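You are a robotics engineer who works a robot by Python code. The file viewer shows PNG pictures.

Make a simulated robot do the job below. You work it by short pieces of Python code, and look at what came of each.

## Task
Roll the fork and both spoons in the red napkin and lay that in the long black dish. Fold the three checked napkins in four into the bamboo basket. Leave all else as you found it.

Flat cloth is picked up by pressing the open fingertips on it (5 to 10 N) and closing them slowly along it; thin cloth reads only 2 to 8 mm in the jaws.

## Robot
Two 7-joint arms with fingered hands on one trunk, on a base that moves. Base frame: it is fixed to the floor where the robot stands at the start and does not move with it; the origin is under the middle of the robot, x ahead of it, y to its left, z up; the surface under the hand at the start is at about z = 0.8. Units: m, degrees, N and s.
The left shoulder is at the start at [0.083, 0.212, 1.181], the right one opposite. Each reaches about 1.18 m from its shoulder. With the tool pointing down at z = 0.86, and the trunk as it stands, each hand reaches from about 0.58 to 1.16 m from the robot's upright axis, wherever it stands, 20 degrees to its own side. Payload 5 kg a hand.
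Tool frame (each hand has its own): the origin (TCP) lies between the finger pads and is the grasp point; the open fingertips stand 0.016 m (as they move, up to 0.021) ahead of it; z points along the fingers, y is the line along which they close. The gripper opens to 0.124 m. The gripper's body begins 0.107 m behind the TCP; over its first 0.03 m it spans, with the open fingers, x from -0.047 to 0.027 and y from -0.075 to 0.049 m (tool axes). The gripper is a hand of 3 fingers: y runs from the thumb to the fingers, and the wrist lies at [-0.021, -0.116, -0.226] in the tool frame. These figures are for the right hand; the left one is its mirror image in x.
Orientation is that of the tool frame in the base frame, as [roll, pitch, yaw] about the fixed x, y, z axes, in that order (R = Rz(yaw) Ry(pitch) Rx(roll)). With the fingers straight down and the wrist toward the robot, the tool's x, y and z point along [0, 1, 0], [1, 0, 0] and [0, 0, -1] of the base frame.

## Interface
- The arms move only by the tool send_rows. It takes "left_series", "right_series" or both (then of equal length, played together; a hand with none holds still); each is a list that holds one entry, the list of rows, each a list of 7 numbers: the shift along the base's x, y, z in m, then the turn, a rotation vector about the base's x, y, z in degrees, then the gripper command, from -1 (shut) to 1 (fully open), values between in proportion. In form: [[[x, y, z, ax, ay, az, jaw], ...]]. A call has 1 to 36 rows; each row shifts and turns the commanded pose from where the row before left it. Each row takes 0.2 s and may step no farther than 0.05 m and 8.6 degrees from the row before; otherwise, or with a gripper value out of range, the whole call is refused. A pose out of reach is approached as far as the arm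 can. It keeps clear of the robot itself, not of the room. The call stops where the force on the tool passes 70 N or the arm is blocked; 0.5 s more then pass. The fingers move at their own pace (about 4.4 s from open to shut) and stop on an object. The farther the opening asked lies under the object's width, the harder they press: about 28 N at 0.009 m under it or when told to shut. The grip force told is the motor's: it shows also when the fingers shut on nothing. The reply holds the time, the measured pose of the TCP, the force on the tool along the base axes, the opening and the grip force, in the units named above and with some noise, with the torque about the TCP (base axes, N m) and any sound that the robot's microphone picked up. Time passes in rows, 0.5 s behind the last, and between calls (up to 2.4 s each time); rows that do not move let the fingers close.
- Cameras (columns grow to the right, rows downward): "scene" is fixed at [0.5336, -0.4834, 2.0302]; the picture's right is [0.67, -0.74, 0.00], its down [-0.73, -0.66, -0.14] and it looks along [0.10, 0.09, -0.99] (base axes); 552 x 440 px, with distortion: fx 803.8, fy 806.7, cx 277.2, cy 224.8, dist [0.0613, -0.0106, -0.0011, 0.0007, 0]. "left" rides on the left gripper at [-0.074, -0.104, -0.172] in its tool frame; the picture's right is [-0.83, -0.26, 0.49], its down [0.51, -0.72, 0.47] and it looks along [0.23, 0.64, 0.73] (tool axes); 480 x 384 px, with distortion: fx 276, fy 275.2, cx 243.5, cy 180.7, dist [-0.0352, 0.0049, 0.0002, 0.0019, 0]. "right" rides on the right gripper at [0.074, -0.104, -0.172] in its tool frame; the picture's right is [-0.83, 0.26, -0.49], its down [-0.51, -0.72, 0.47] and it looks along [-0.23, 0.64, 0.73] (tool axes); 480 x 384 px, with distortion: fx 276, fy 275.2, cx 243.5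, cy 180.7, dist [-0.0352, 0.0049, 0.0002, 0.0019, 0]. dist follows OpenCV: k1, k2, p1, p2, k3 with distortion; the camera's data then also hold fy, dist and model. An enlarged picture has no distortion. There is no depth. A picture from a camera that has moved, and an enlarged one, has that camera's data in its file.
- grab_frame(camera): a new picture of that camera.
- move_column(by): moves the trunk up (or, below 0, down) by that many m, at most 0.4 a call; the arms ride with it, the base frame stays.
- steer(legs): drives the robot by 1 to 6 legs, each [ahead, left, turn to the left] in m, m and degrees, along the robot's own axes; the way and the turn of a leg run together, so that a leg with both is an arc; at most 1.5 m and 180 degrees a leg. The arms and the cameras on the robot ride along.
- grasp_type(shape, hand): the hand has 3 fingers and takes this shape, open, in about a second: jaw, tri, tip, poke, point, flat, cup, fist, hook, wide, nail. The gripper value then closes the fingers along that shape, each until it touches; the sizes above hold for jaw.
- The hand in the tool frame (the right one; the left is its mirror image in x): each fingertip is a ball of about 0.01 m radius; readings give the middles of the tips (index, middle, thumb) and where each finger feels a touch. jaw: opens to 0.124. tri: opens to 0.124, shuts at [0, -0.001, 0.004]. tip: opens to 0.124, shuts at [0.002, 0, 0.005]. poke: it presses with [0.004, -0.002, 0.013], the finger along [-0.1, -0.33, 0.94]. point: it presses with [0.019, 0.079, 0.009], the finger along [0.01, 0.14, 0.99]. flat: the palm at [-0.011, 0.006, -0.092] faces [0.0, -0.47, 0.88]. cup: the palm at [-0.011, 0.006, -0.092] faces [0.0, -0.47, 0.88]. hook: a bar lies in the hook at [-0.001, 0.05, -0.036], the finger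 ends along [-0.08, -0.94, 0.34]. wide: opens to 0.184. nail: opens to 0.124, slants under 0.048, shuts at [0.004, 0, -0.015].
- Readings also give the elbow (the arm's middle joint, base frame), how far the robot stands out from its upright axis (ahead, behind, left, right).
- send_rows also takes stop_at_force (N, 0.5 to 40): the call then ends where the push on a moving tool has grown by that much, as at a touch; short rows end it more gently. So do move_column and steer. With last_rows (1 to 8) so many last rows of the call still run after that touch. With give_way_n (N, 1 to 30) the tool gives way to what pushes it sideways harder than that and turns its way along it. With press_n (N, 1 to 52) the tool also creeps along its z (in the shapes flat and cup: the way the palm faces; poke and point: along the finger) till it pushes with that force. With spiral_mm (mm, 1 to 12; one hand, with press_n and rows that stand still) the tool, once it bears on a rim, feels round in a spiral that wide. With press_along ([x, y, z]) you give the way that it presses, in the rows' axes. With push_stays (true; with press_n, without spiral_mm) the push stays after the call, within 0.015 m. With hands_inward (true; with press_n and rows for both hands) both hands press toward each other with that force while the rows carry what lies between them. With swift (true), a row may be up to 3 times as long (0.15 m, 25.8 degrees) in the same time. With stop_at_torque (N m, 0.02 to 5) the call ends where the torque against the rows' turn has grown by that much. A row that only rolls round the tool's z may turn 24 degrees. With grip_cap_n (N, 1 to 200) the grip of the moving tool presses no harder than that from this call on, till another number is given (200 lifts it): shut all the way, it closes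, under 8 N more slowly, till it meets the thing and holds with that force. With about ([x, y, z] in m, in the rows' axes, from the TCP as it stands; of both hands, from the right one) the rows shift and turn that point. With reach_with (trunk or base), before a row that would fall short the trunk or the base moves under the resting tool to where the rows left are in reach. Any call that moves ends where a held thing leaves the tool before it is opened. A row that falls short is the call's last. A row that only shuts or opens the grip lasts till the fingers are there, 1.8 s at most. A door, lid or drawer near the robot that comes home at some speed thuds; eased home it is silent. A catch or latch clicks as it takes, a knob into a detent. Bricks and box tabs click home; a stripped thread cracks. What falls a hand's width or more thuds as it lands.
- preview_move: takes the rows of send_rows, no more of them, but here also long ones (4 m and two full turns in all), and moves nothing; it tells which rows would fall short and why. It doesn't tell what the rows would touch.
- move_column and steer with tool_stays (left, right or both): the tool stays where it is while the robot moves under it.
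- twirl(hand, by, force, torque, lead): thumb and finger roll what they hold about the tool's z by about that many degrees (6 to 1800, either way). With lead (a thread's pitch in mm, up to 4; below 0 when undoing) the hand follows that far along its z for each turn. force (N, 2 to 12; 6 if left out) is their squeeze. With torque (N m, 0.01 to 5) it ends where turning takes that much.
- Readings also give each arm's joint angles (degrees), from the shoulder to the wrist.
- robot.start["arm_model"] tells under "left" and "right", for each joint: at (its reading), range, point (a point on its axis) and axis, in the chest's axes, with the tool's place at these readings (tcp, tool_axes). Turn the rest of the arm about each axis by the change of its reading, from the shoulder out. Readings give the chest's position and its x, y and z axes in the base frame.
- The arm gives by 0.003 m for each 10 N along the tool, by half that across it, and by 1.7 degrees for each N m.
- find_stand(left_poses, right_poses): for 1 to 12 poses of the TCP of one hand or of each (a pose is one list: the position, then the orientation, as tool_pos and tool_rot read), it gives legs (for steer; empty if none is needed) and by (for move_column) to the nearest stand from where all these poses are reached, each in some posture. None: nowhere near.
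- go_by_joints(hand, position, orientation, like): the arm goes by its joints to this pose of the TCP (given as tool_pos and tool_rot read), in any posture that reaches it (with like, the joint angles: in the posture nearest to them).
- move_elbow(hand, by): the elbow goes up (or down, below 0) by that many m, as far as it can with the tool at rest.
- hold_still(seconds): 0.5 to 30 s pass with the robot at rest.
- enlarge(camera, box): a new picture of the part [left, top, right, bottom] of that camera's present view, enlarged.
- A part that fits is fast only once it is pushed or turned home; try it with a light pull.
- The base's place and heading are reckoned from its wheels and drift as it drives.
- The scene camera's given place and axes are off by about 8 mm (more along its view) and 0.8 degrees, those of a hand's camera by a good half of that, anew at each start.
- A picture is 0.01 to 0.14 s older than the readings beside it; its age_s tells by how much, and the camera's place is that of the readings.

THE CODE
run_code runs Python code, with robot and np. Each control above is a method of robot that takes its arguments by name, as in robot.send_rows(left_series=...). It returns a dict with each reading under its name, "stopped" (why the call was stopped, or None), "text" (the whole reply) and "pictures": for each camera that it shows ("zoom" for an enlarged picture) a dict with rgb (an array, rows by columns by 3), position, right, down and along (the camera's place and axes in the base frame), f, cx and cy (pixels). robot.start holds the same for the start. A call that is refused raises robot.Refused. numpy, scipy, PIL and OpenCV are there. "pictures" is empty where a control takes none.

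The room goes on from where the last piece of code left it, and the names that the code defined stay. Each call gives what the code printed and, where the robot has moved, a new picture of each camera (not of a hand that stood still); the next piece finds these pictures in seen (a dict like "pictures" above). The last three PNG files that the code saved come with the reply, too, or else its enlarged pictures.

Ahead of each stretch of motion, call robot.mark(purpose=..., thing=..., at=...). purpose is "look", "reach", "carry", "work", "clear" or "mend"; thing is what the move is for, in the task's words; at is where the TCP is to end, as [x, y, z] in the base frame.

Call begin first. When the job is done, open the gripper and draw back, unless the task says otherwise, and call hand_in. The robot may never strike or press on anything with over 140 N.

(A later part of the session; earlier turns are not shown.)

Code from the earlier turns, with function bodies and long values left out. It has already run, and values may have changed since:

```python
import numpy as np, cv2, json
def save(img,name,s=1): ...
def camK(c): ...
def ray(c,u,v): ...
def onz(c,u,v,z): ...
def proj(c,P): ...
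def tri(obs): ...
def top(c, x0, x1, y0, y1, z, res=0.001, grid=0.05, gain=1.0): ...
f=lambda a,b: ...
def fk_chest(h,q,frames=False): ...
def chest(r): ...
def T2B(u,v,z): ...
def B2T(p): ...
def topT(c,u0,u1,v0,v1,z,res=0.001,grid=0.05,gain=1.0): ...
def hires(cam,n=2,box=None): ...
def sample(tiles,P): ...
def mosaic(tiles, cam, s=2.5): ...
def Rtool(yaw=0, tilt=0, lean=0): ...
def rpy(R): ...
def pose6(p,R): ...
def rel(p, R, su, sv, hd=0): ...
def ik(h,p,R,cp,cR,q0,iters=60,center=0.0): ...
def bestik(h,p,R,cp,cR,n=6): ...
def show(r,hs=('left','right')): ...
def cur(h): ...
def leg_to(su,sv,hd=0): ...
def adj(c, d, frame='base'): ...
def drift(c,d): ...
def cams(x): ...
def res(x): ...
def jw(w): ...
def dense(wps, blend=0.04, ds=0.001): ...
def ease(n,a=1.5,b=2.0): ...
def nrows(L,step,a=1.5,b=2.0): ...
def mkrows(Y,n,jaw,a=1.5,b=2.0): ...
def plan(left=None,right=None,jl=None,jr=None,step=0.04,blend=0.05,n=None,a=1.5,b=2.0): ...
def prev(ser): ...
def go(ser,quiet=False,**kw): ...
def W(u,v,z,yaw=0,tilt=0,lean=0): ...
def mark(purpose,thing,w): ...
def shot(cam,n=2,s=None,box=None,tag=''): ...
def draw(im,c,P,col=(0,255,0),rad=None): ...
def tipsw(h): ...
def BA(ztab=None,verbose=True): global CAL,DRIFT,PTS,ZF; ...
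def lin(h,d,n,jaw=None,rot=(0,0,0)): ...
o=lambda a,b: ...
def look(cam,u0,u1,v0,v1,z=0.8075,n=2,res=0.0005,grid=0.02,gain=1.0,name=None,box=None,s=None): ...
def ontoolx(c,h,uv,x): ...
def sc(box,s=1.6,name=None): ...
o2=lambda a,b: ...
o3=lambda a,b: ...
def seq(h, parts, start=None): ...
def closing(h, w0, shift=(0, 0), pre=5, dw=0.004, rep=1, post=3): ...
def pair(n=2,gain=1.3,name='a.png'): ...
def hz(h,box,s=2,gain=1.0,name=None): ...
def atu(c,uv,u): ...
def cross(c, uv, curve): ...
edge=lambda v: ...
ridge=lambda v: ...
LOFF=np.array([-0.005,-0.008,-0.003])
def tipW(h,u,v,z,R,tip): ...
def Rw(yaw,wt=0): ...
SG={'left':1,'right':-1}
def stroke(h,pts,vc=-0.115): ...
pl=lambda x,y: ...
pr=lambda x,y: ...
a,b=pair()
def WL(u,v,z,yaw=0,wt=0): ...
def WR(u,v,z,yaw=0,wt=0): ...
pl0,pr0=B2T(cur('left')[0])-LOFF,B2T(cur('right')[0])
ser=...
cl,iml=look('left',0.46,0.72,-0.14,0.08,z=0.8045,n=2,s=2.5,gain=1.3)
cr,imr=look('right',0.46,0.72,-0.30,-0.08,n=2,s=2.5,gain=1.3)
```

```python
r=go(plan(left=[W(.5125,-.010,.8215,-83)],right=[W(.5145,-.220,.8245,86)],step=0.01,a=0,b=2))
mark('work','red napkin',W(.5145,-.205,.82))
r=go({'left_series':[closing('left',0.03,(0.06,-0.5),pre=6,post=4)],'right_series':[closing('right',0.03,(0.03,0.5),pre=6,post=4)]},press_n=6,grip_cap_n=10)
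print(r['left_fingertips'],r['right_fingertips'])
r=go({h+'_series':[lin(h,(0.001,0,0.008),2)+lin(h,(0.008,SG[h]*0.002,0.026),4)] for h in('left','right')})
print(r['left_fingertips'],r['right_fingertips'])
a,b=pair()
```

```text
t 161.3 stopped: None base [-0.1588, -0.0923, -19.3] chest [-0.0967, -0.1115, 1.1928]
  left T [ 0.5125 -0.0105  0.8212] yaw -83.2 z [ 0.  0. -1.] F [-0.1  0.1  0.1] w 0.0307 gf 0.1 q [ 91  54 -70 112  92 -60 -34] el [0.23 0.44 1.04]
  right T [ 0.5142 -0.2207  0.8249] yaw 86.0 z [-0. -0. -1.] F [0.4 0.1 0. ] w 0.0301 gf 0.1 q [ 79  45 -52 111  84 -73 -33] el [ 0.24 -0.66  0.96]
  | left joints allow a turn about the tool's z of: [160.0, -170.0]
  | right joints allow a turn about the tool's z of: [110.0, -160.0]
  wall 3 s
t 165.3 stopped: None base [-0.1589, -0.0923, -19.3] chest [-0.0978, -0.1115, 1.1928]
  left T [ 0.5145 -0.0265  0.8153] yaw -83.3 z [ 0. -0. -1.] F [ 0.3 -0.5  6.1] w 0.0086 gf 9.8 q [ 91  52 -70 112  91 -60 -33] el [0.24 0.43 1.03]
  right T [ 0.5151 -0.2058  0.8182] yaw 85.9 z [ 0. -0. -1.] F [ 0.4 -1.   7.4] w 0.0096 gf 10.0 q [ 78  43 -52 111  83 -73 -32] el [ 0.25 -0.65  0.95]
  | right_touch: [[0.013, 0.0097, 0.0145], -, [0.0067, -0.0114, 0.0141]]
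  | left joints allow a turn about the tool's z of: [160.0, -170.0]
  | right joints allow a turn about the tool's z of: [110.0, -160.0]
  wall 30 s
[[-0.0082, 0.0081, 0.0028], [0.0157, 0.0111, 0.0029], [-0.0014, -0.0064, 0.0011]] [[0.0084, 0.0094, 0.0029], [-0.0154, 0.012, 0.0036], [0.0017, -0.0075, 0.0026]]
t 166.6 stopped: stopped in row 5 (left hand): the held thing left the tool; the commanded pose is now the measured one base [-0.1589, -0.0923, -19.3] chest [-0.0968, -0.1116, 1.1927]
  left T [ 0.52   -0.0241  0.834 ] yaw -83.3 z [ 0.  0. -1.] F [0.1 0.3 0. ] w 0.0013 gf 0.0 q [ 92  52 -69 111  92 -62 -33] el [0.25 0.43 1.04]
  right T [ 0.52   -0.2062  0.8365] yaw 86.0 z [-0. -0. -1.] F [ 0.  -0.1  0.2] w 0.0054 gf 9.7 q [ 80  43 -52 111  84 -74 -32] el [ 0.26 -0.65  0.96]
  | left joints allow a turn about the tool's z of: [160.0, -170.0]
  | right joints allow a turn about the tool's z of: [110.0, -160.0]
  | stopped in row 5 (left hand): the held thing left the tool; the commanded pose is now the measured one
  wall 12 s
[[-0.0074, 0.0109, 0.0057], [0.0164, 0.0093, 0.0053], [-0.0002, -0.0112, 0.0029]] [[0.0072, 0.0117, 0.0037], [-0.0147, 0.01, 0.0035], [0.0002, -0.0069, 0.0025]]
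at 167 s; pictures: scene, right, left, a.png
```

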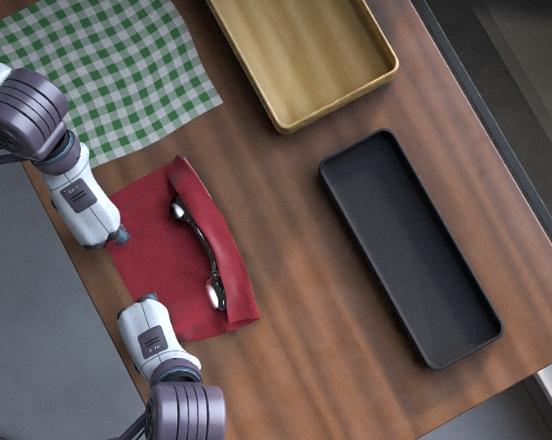

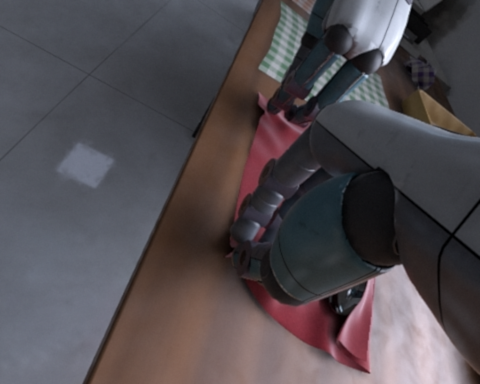

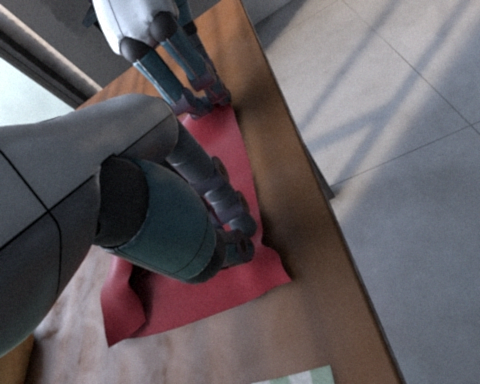

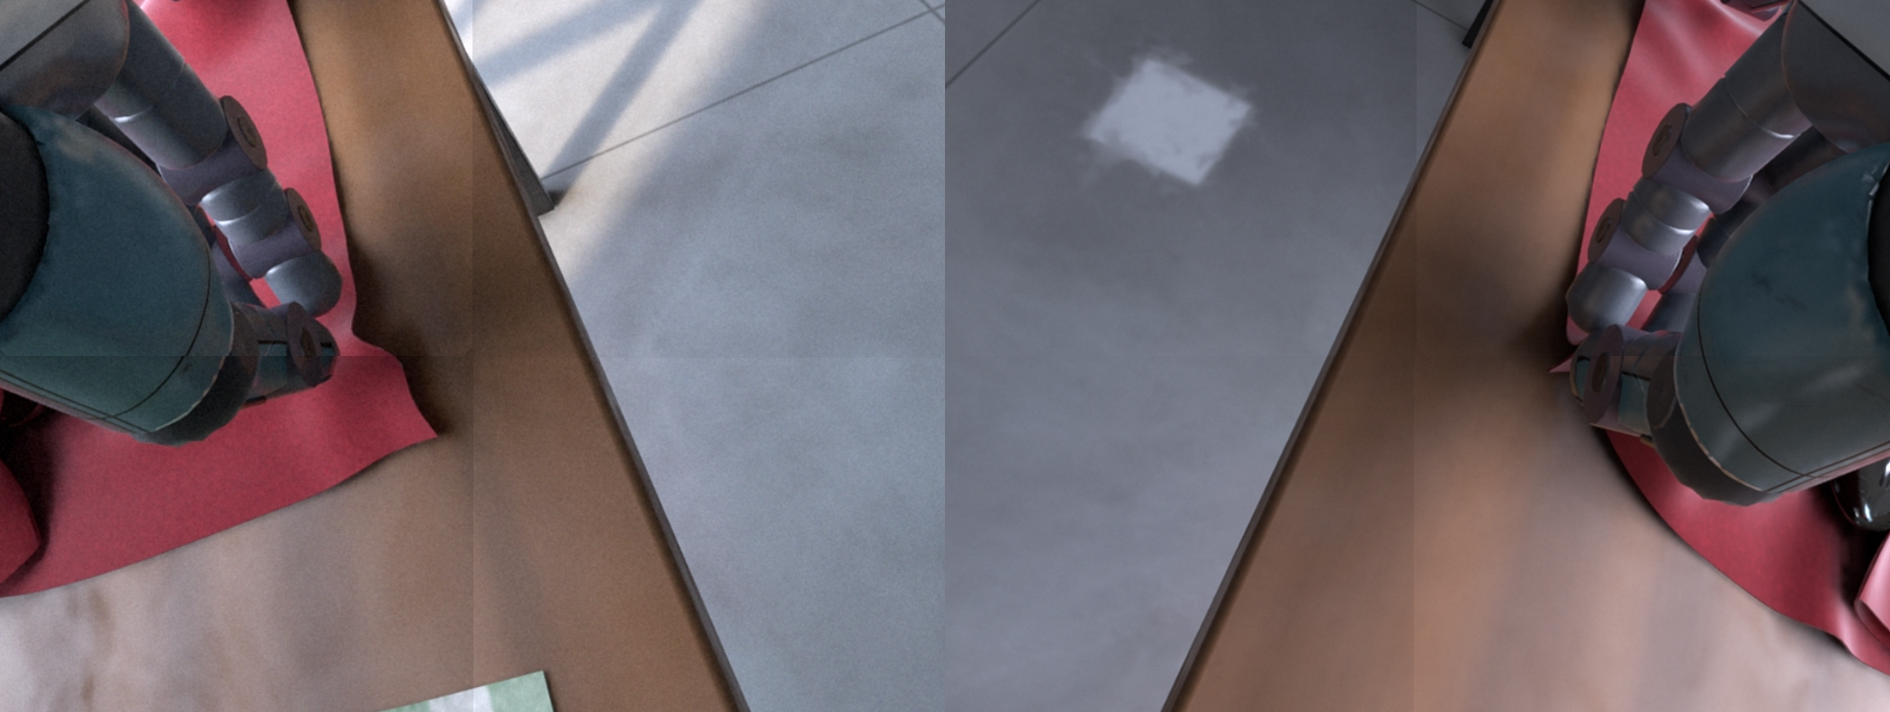

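```python
iml=topT(a,0.47,0.66,-0.12,0.06,0.8045,res=0.0003,grid=0.02,gain=1.3); save(iml,'a.png',1.3)
zr=hz('right',[230,60,340,148],2,1.8,'b.png')
zl=hz('left',[150,40,260,128],2,1.8,'c.png')
```

```text
at 167 s; pictures: a.png, b.png, c.png
```

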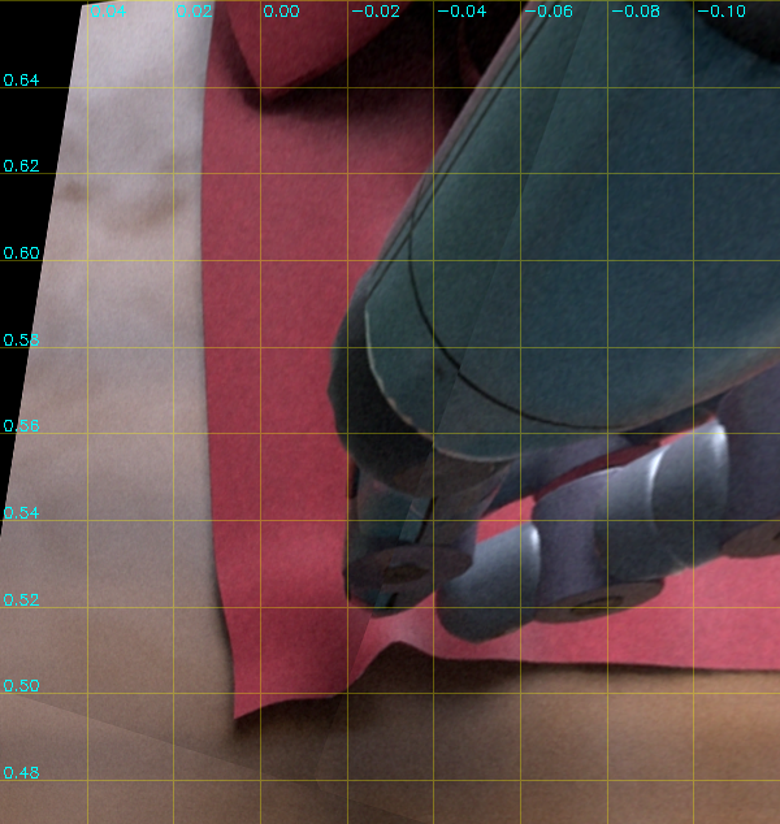

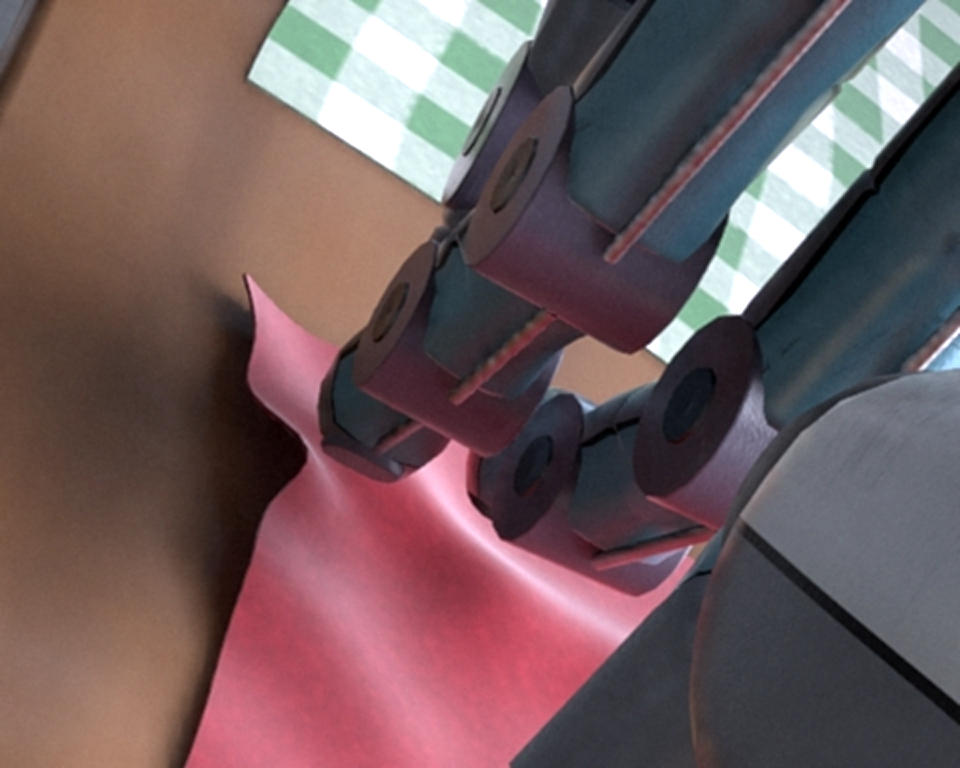

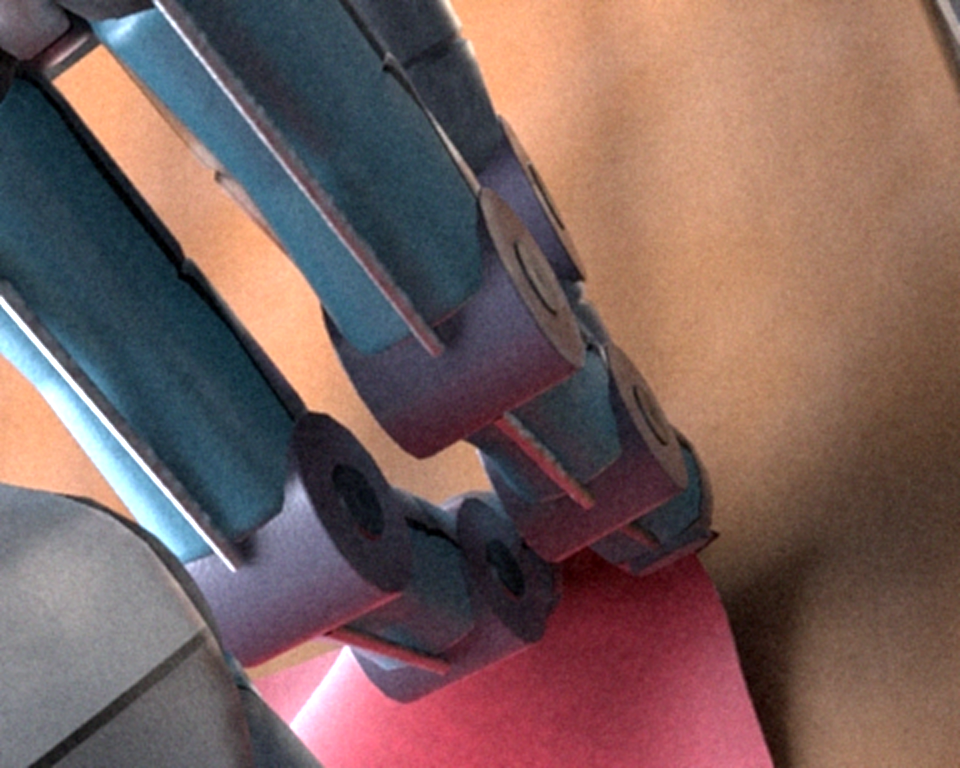

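```python
mark('mend','red napkin',W(.521,-.043,.816))
rows=lin('left',(0,0,0),1,jw(0.038))+seq('left',[([W(.52,-.0255,.8215,-86)],jw(0.038),4,dict(b=1))])
r=go({'left_series':[rows]})
r=go({'left_series':[closing('left',0.038,(0.03,-0.5),pre=6,post=4)]},press_n=7,grip_cap_n=12)
print(r['left_fingertips'],r['right_fingertips'])
r=go({'left_series':[lin('left',(0.001,0,0.008),2)+lin('left',(0.003,0,0.014),3)]})
print(r['left_fingertips'],r['right_fingertips'],r['right_grip_width'])
a,b=pair()
zr=hz('right',[230,60,340,148],2,1.8,'b.png')
```

```text
t 169.6 stopped: None base [-0.1589, -0.0923, -19.3] chest [-0.0967, -0.1116, 1.1927]
  left T [ 0.5204 -0.0258  0.8216] yaw -85.8 z [ 0.  0. -1.] F [-0.2  0.2  0. ] w 0.0358 gf 0.0 q [ 91  52 -69 110  93 -62 -36] el [0.25 0.43 1.03]
  | left joints allow a turn about the tool's z of: [160.0, -170.0]
  wall 15 s
t 174.0 stopped: None base [-0.1589, -0.0923, -19.3] chest [-0.0975, -0.1112, 1.1929]
  left T [ 0.5204 -0.0446  0.8157] yaw -85.8 z [ 0.  0. -1.] F [-1.3  1.9  9. ] w 0.0054 gf 12.1 q [ 91  50 -69 110  91 -62 -34] el [0.26 0.42 1.03]
  | left_touch: [-, -, [-0.005, -0.0109, 0.0148]]
  | left joints allow a turn about the tool's z of: [160.0, -170.0]
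  wall 33 s
[[-0.008, 0.0082, 0.0025], [0.0156, 0.0102, 0.0036], [-0.0004, -0.0065, 0.0027]] [[0.0094, 0.0114, 0.0039], [-0.0152, 0.0089, 0.0041], [0.001, -0.0072, 0.0019]]
t 175.4 stopped: stopped in row 5 (left hand): the held thing left the tool; the commanded pose is now the measured one base [-0.1589, -0.0923, -19.3] chest [-0.0965, -0.1116, 1.1928]
  left T [ 0.5253 -0.0441  0.8348] yaw -85.8 z [ 0.  0. -1.] F [0.  0.2 0. ] w 0.0003 gf 0.1 q [ 92  50 -68 110  92 -63 -34] el [0.26 0.42 1.03]
  | left joints allow a turn about the tool's z of: [160.0, -170.0]
  | stopped in row 5 (left hand): the held thing left the tool; the commanded pose is now the measured one
  wall 11 s
[[-0.0082, 0.0107, 0.0047], [0.0147, 0.0086, 0.0057], [0.0001, -0.0103, 0.0028]] [[0.0094, 0.0114, 0.0039], [-0.0152, 0.0089, 0.0041], [0.001, -0.0072, 0.0019]] 0.0045
at 181 s; pictures: scene, left, a.png, b.png
```

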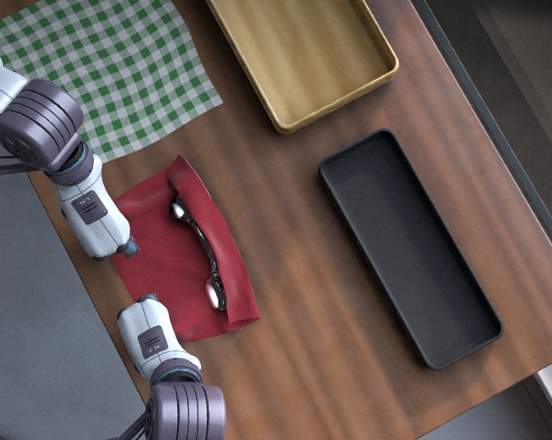

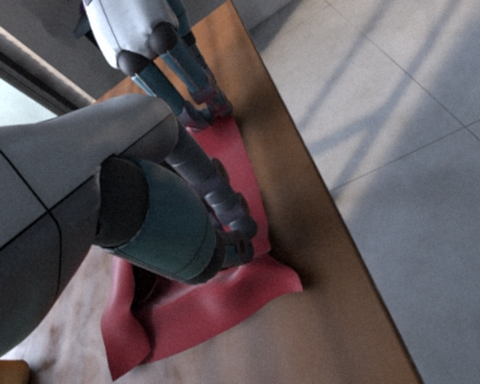

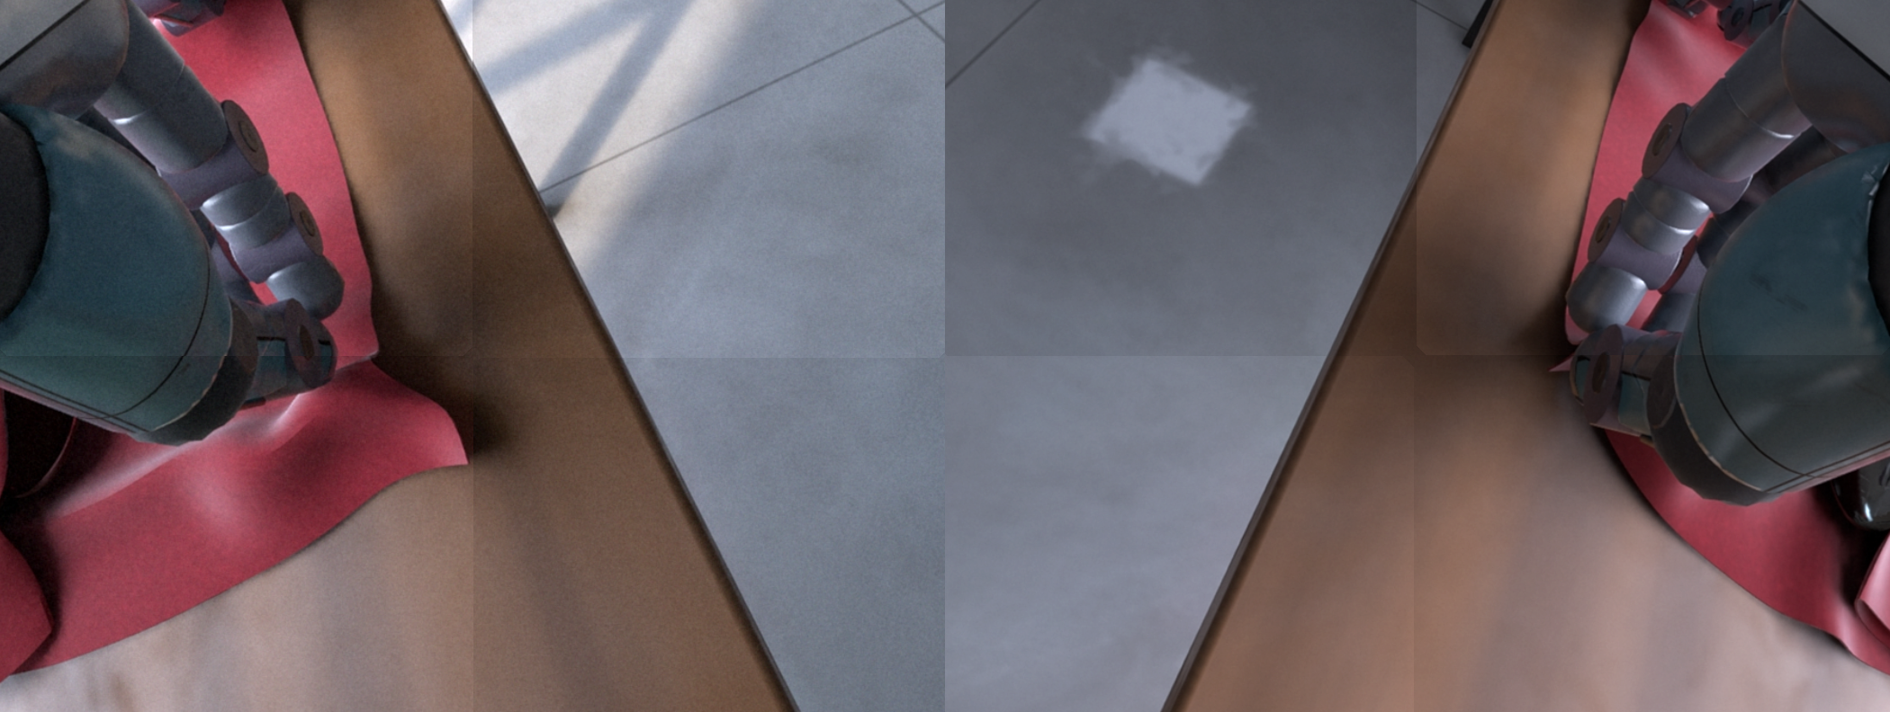

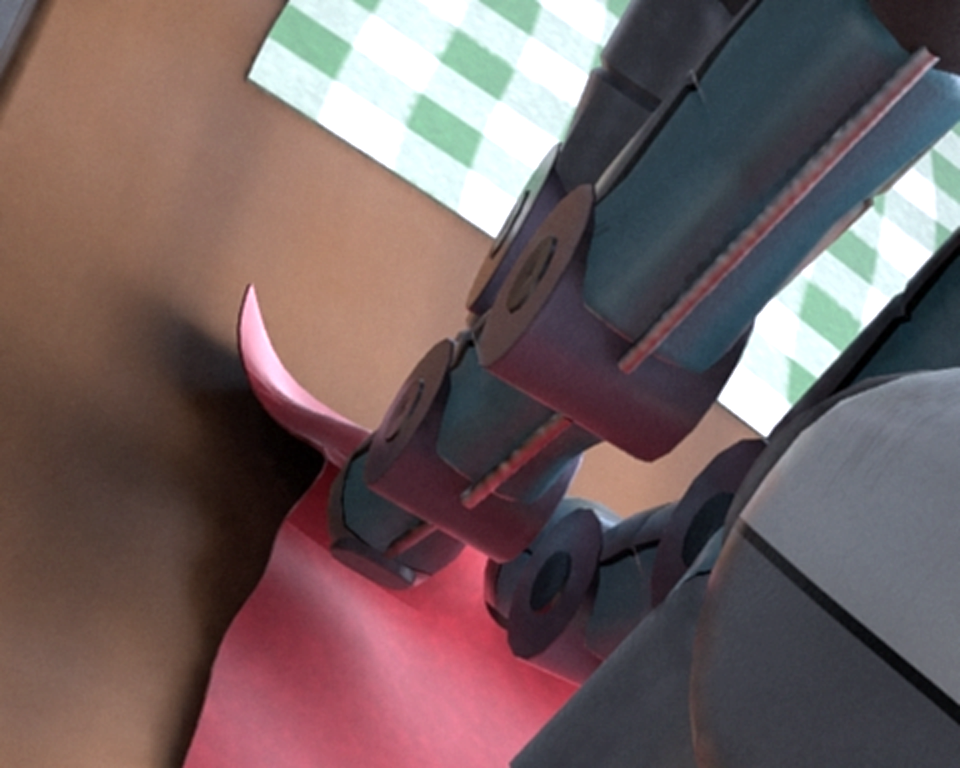

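```python
zl=hz('left',[190,200,320,340],2,1.8,'a.png')
zr=hz('right',[230,60,340,148],2,1.8,'b.png')
zs=sc([70,170,190,290],2,'c.png')
```

```text
at 184 s; pictures: a.png, b.png, c.png
```

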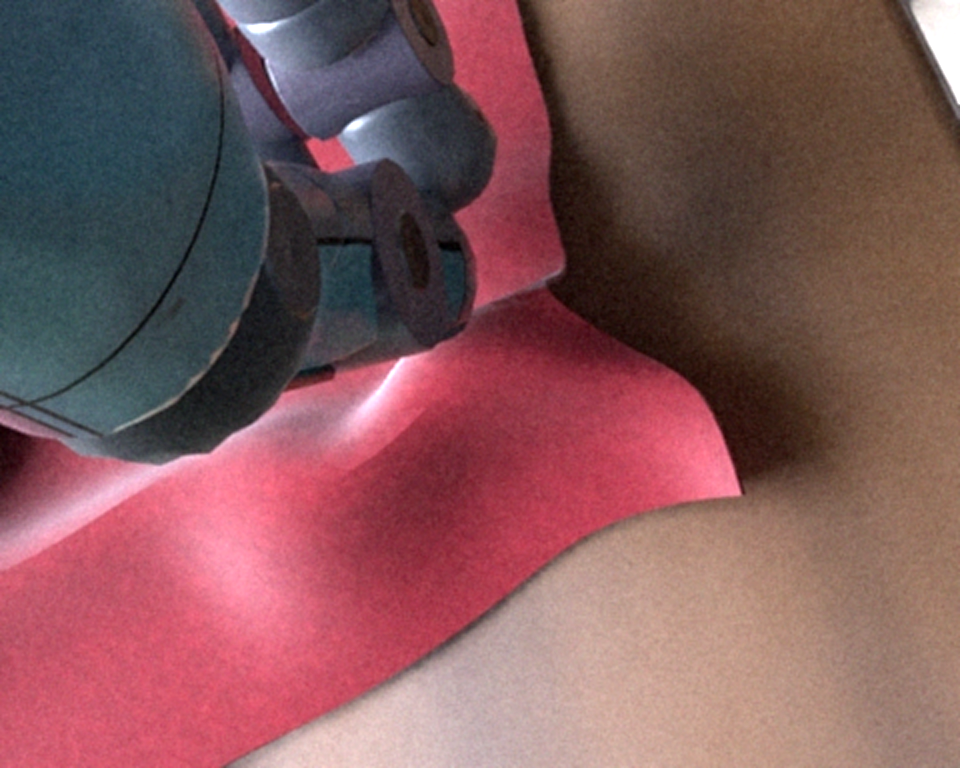

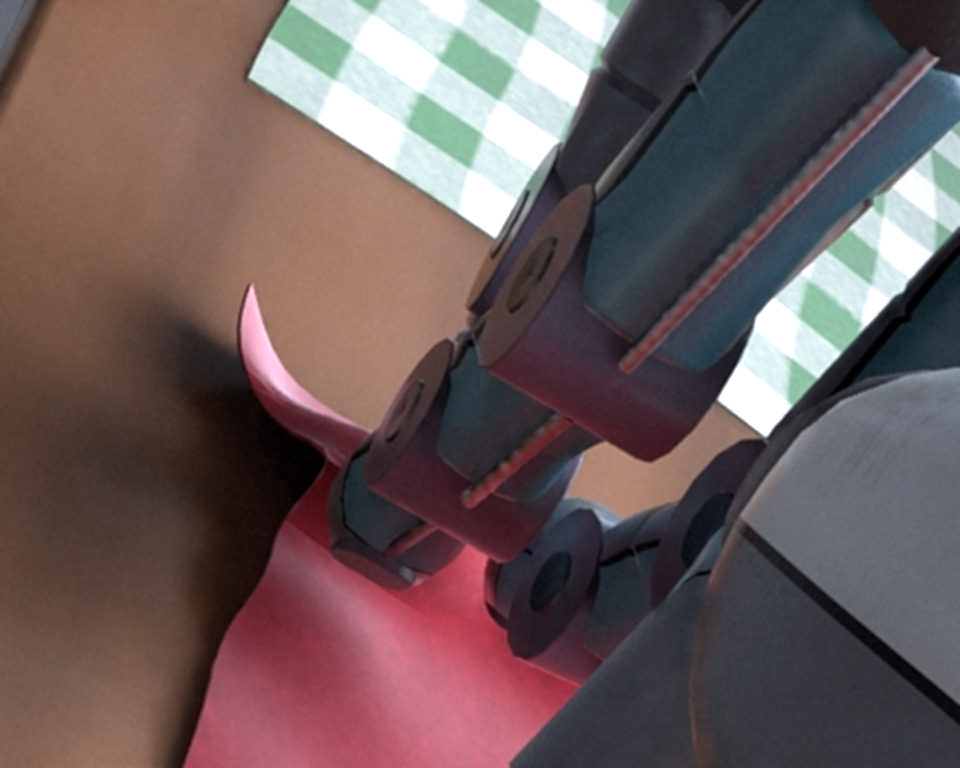

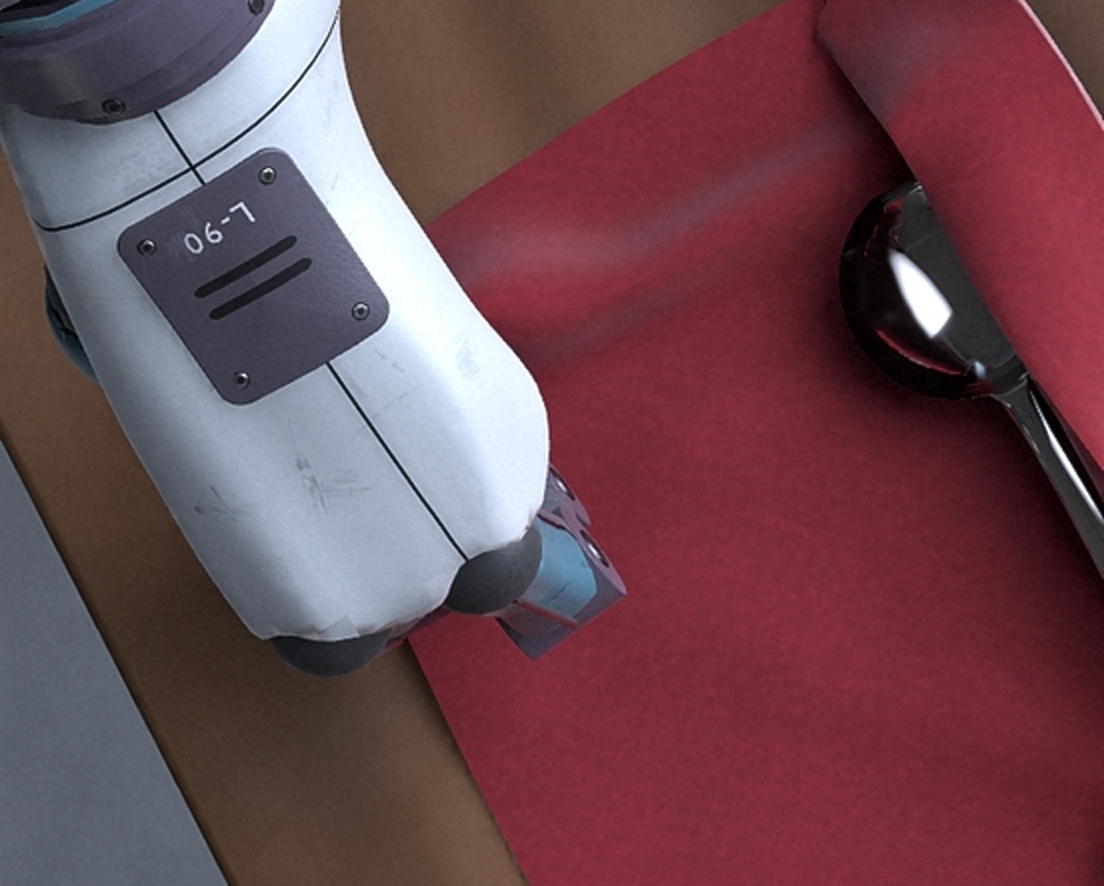

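```python
zrl=dict(zr); zrl['position']=zr['position']+T2B(-0.004,-0.004,0.0)
for nm,p1,p2 in (('tip',(742,493),(250,284)),('notch',(548,288),(323,462))):
    X,e=tri([(zl,*p1),(zrl,*p2)]); print(nm,B2T(X).round(4),np.round(e,4))
for uv in ((742,493),(690,380),(548,288),(566,270),(550,150),(520,20),(590,537),(450,640),(260,750)):
    print(uv,B2T(onz(zl,*uv,0.8045)).round(3),B2T(onz(zl,*uv,0.815)).round(3))
print('green near right corner by right cam',B2T(onz(zr,247,79,0.806)))
```

```text
tip [ 0.4924 -0.001   0.8171] [0.0002 0.0002]
notch [ 0.5085 -0.0335  0.8206] [0.0002 0.0002]
(742, 493) [ 0.496 -0.004  0.804] [ 0.493 -0.002  0.815]
(690, 380) [ 0.498 -0.02   0.804] [ 0.495 -0.017  0.815]
(548, 288) [ 0.514 -0.041  0.804] [ 0.51  -0.036  0.815]
(566, 270) [ 0.511 -0.042  0.804] [ 0.507 -0.037  0.815]
(550, 150) [ 0.508 -0.062  0.804] [ 0.504 -0.056  0.815]
(520, 20) [ 0.507 -0.086  0.804] [ 0.503 -0.079  0.815]
(590, 537) [ 0.518 -0.006  0.804] [ 0.514 -0.003  0.815]
(450, 640) [0.541 0.    0.804] [0.536 0.003 0.815]
(260, 750) [0.574 0.006 0.804] [0.567 0.008 0.815]
green near right corner by right cam [0.48951133 0.07110309 0.806     ]
at 184 s; pictures: none, as the robot has not moved
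```

```python
p,R=cur('right'); 
ser={'left_series':[lin('left',(0,0.004,0.002),2,jw(0.031))+lin('left',(0,0.004,0),3,jw(0.031))+lin('left',(-0.003,0.003,-0.0155),4,jw(0.031))],'right_series':[lin('right',(0,0.009,0),9)]}
r=go(ser)
r=go({'left_series':[closing('left',0.031,(0.0,-0.25),pre=6,dw=0.0035,rep=2,post=4)]},press_n=5,grip_cap_n=10)
print(r['left_fingertips'],r['right_fingertips'],r['right_grip_width'])
zl=hz('left',[190,180,320,320],2,1.8,'a.png')
zr=hz('right',[230,60,340,148],2,1.8,'b.png')
```

```text
t 187.8 stopped: None base [-0.1589, -0.0923, -19.3] chest [-0.0964, -0.1117, 1.1928]
  left T [ 0.5222 -0.033   0.8209] yaw -85.8 z [ 0.  0. -1.] F [-0.1  0.1  0.2] w 0.0323 gf 0.2 q [ 91  51 -68 110  92 -63 -35] el [0.25 0.42 1.03]
  right T [ 0.5201 -0.1978  0.836 ] yaw 86.0 z [-0. -0. -1.] F [-0.   0.1 -0.1] w 0.0045 gf 10.2 q [ 80  42 -52 111  83 -74 -31] el [ 0.26 -0.65  0.95]
  | left joints allow a turn about the tool's z of: [160.0, -170.0]
  | right joints allow a turn about the tool's z of: [110.0, -160.0]
  wall 27 s
t 194.8 stopped: None base [-0.1589, -0.0923, -19.3] chest [-0.0968, -0.1115, 1.1928]
  left T [ 0.5228 -0.0401  0.8161] yaw -85.8 z [ 0.  0. -1.] F [0.2 1.1 4.7] w 0.0061 gf 9.8 q [ 90  50 -68 110  91 -63 -35] el [0.26 0.42 1.02]
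  | left_touch: [[-0.0141, 0.0094, 0.016], -, [-0.005, -0.0123, 0.0148]]
  | left joints allow a turn about the tool's z of: [160.0, -170.0]
  wall 58 s
[[-0.0093, 0.0083, 0.0048], [0.0164, 0.0101, 0.0042], [-0.0005, -0.009, 0.0021]] [[0.0094, 0.0114, 0.0039], [-0.0152, 0.0089, 0.0041], [0.001, -0.0072, 0.0019]] 0.0045
at 195 s; pictures: scene, right, left, a.png, b.png
```

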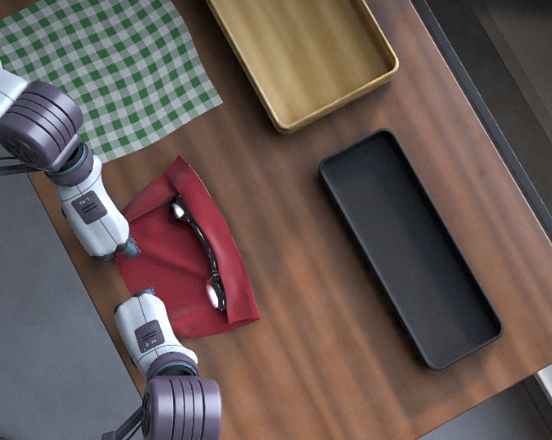

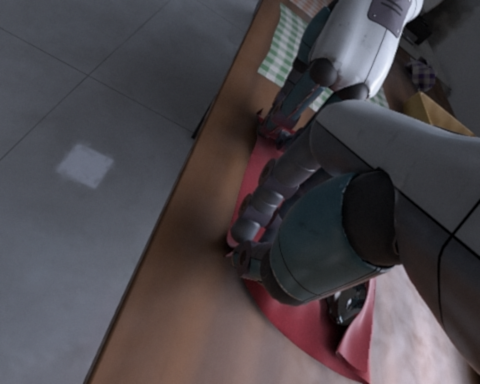

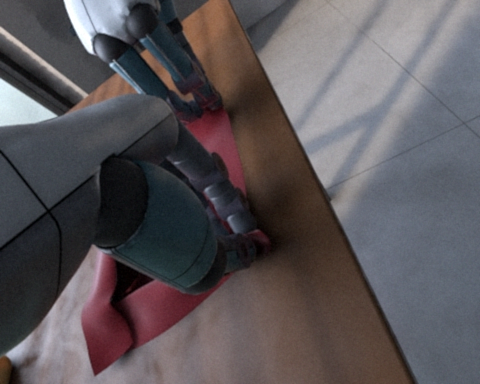

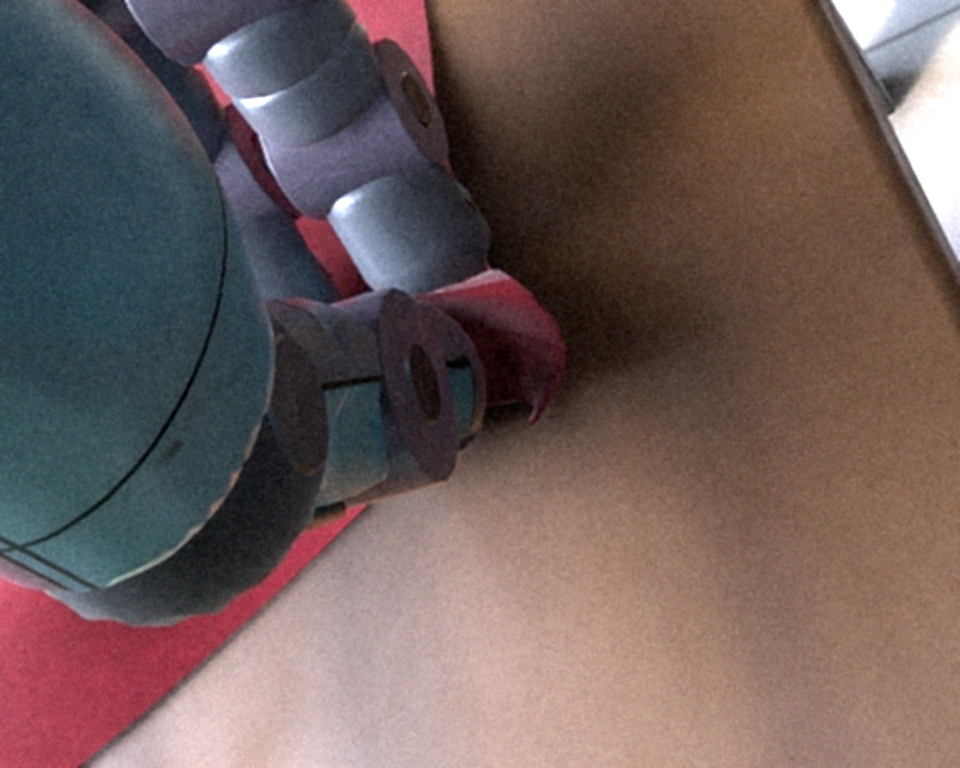

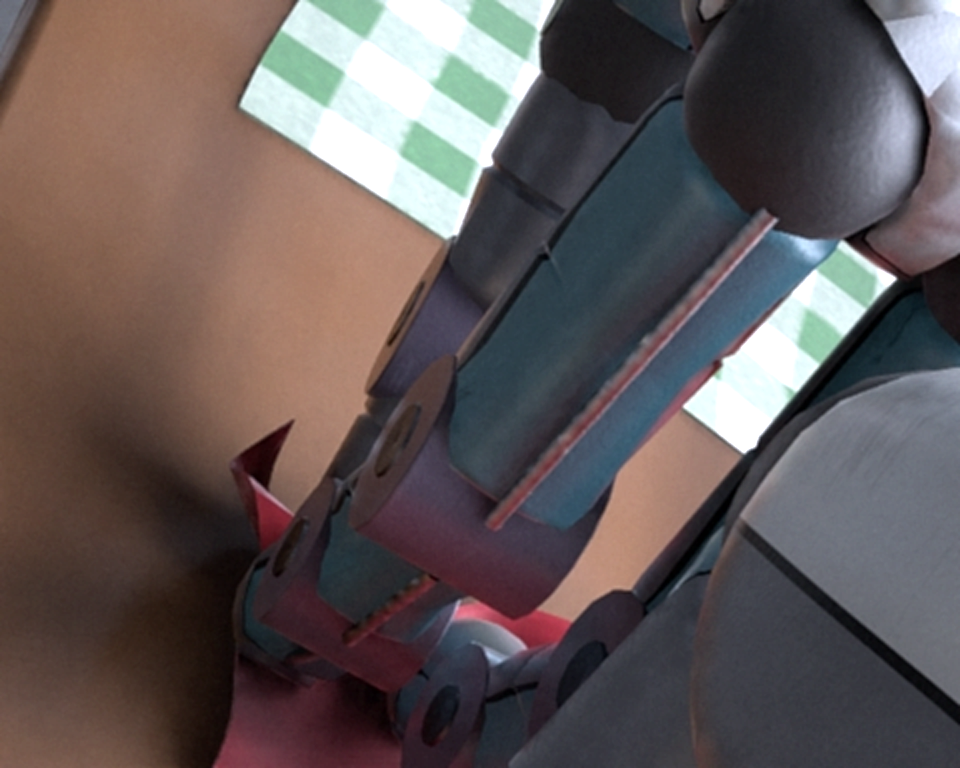

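```python
mark('work','red napkin',W(.73,-.2,.83))
ser=plan(left=[W(.525,-.040,.838,-86),W(.555,-.040,.872,-88),(T2B(.605,-.040,.889),Rw(-90,15))],right=[W(.524,-.198,.845,86),W(.557,-.199,.875,88),(T2B(.607,-.2,.892),Rw(90,15))],step=0.012,blend=0.04,a=3,b=1)
r=go(ser)
a,b=pair()
zs=sc([110,140,330,350],2,'b.png')
```

```text
t 198.3 stopped: None base [-0.1589, -0.0923, -19.3] chest [-0.0968, -0.1117, 1.1932]
  left T [ 0.6052 -0.0401  0.8874] yaw -90.1 z [-0.26  0.01 -0.97] F [0.1 0.3 0. ] w 0.0061 gf 9.6 q [ 99  38 -66  85 108 -82 -43] el [0.34 0.34 1.05]
  right T [ 0.6072 -0.2002  0.8914] yaw 89.7 z [-0.26 -0.   -0.97] F [-0.2  0.  -0.2] w 0.0045 gf 10.1 q [ 91  31 -51  85  97 -90 -38] el [ 0.34 -0.57  0.99]
  | left joints allow a turn about the tool's z of: [120.0, -230.0]
  | right joints allow a turn about the tool's z of: [220.0, -120.0]
  wall 28 s
at 198 s; pictures: scene, right, left, a.png, b.png
```

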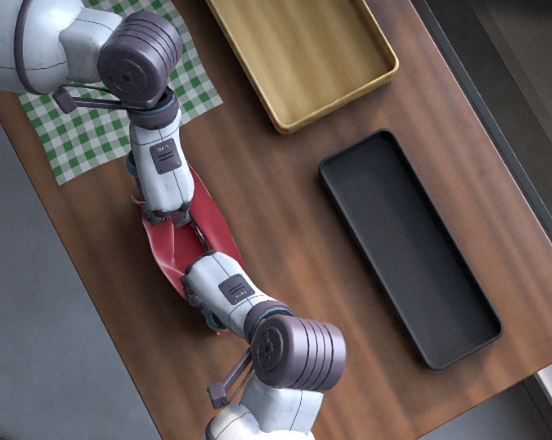

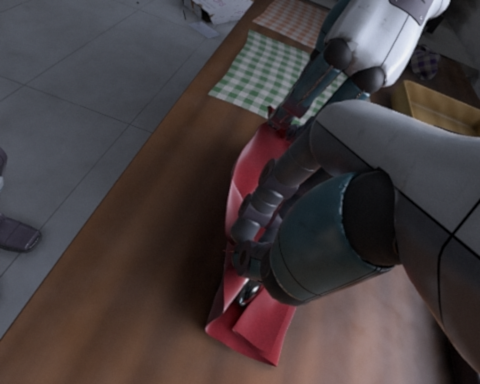

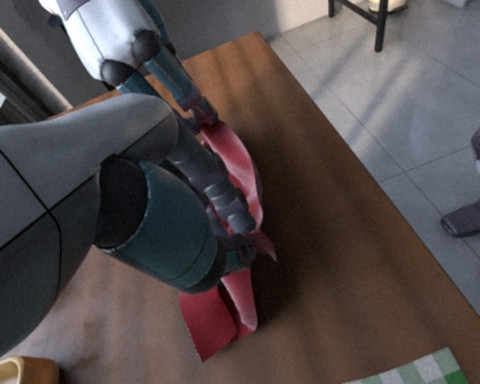

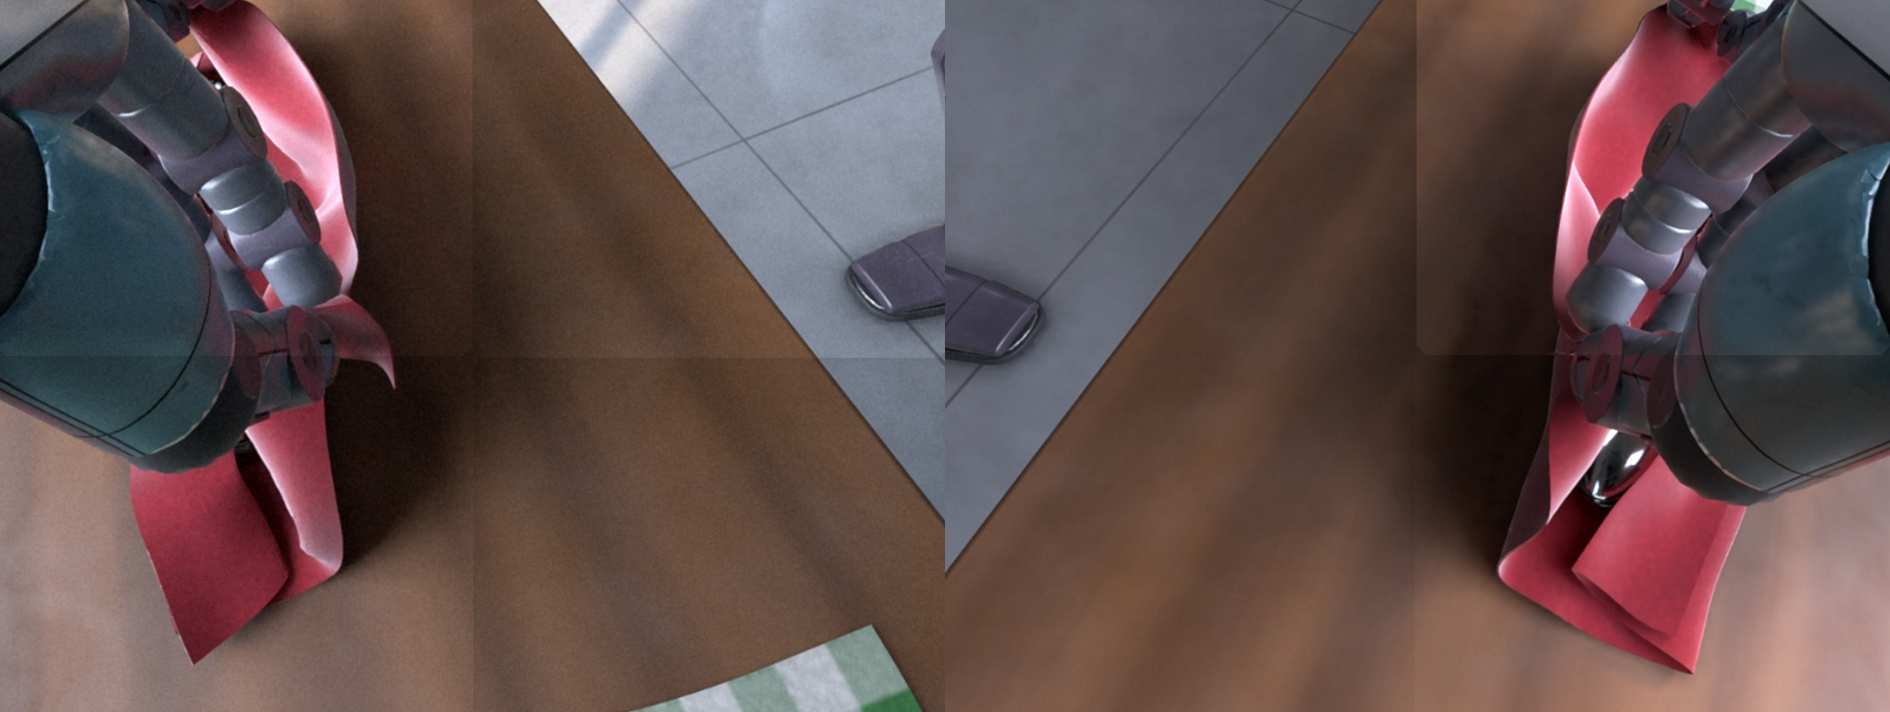

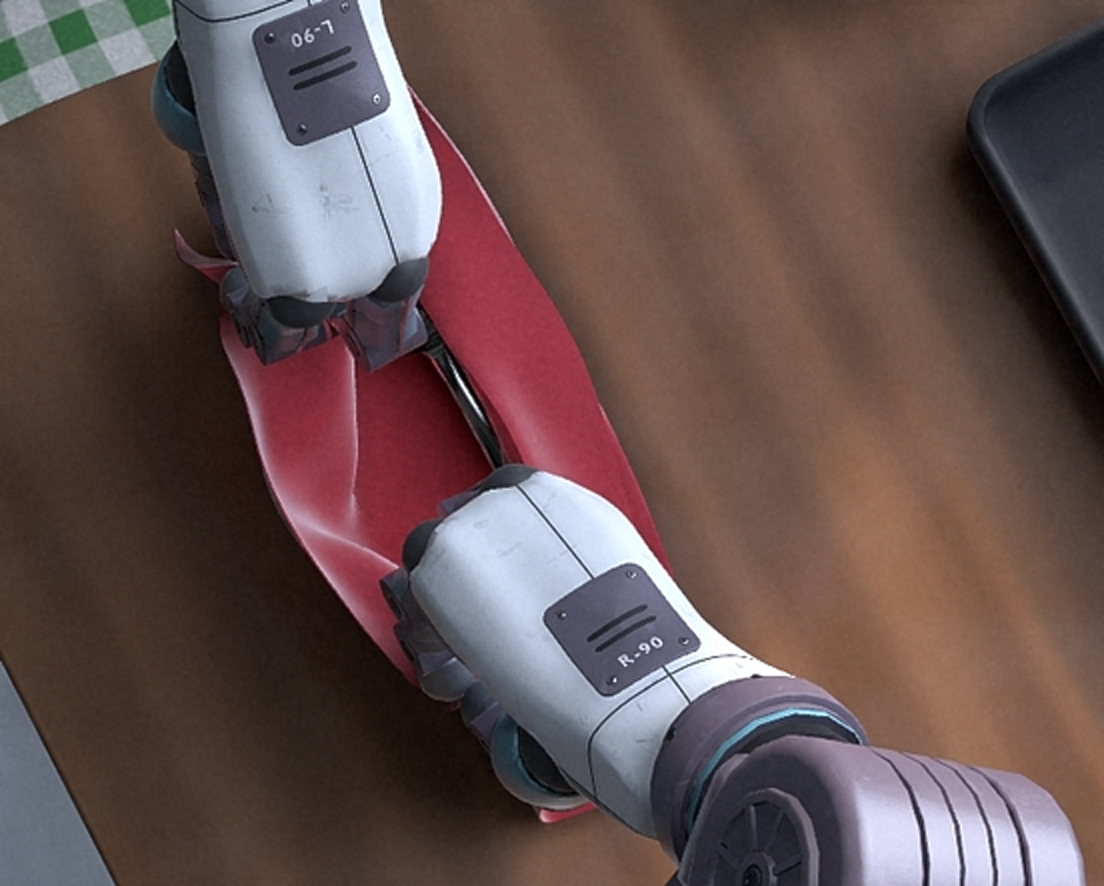

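```python
def P2(u,z,wt,vl=-.037,vr=-.203): return (T2B(u-0.003,vl,z-0.003),Rw(-90,wt)),(T2B(u,vr,z),Rw(90,wt))
ws=[P2(.65,.888,28),P2(.685,.868,40)]
ser=plan(left=[w[0] for w in ws],right=[w[1] for w in ws],step=0.014,blend=0.04,a=1,b=1); prev(ser)
r=go(ser)
a,b=pair()
zs=sc([110,140,330,350],2,'b.png')
```

```text
preview [11, 11] every row is in reach
left fingertips at the last pose, as now bent (base frame): [[0.619, -0.267, 0.867], [0.638, -0.274, 0.852], [0.632, -0.252, 0.863]]
right fingertips at the last pose, as now bent (base frame): [[0.573, -0.405, 0.871], [0.59, -0.413, 0.856], [0.575, -0.425, 0.867]]
t 201.2 stopped: None base [-0.1589, -0.0922, -19.3] chest [-0.0965, -0.1112, 1.1927]
  left T [ 0.6825 -0.0363  0.8638] yaw -89.6 z [-0.64 -0.01 -0.77] F [-0.4 -0.1  0.6] w 0.0058 gf 10.0 q [ 104   17  -69   37  117 -106  -52] el [0.41 0.18 1.06]
  right T [ 0.6843 -0.2026  0.8681] yaw 90.2 z [-0.64 -0.   -0.77] F [-0.5 -0.4 -0.1] w 0.0045 gf 10.2 q [ 101   13  -55   37  105 -108  -49] el [ 0.42 -0.43  1.04]
  | left joints allow a turn about the tool's z of: [10.0, -180.0]
  | right joints allow a turn about the tool's z of: [180.0, -10.0]
  wall 25 s
at 201 s; pictures: scene, right, left, a.png, b.png
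```

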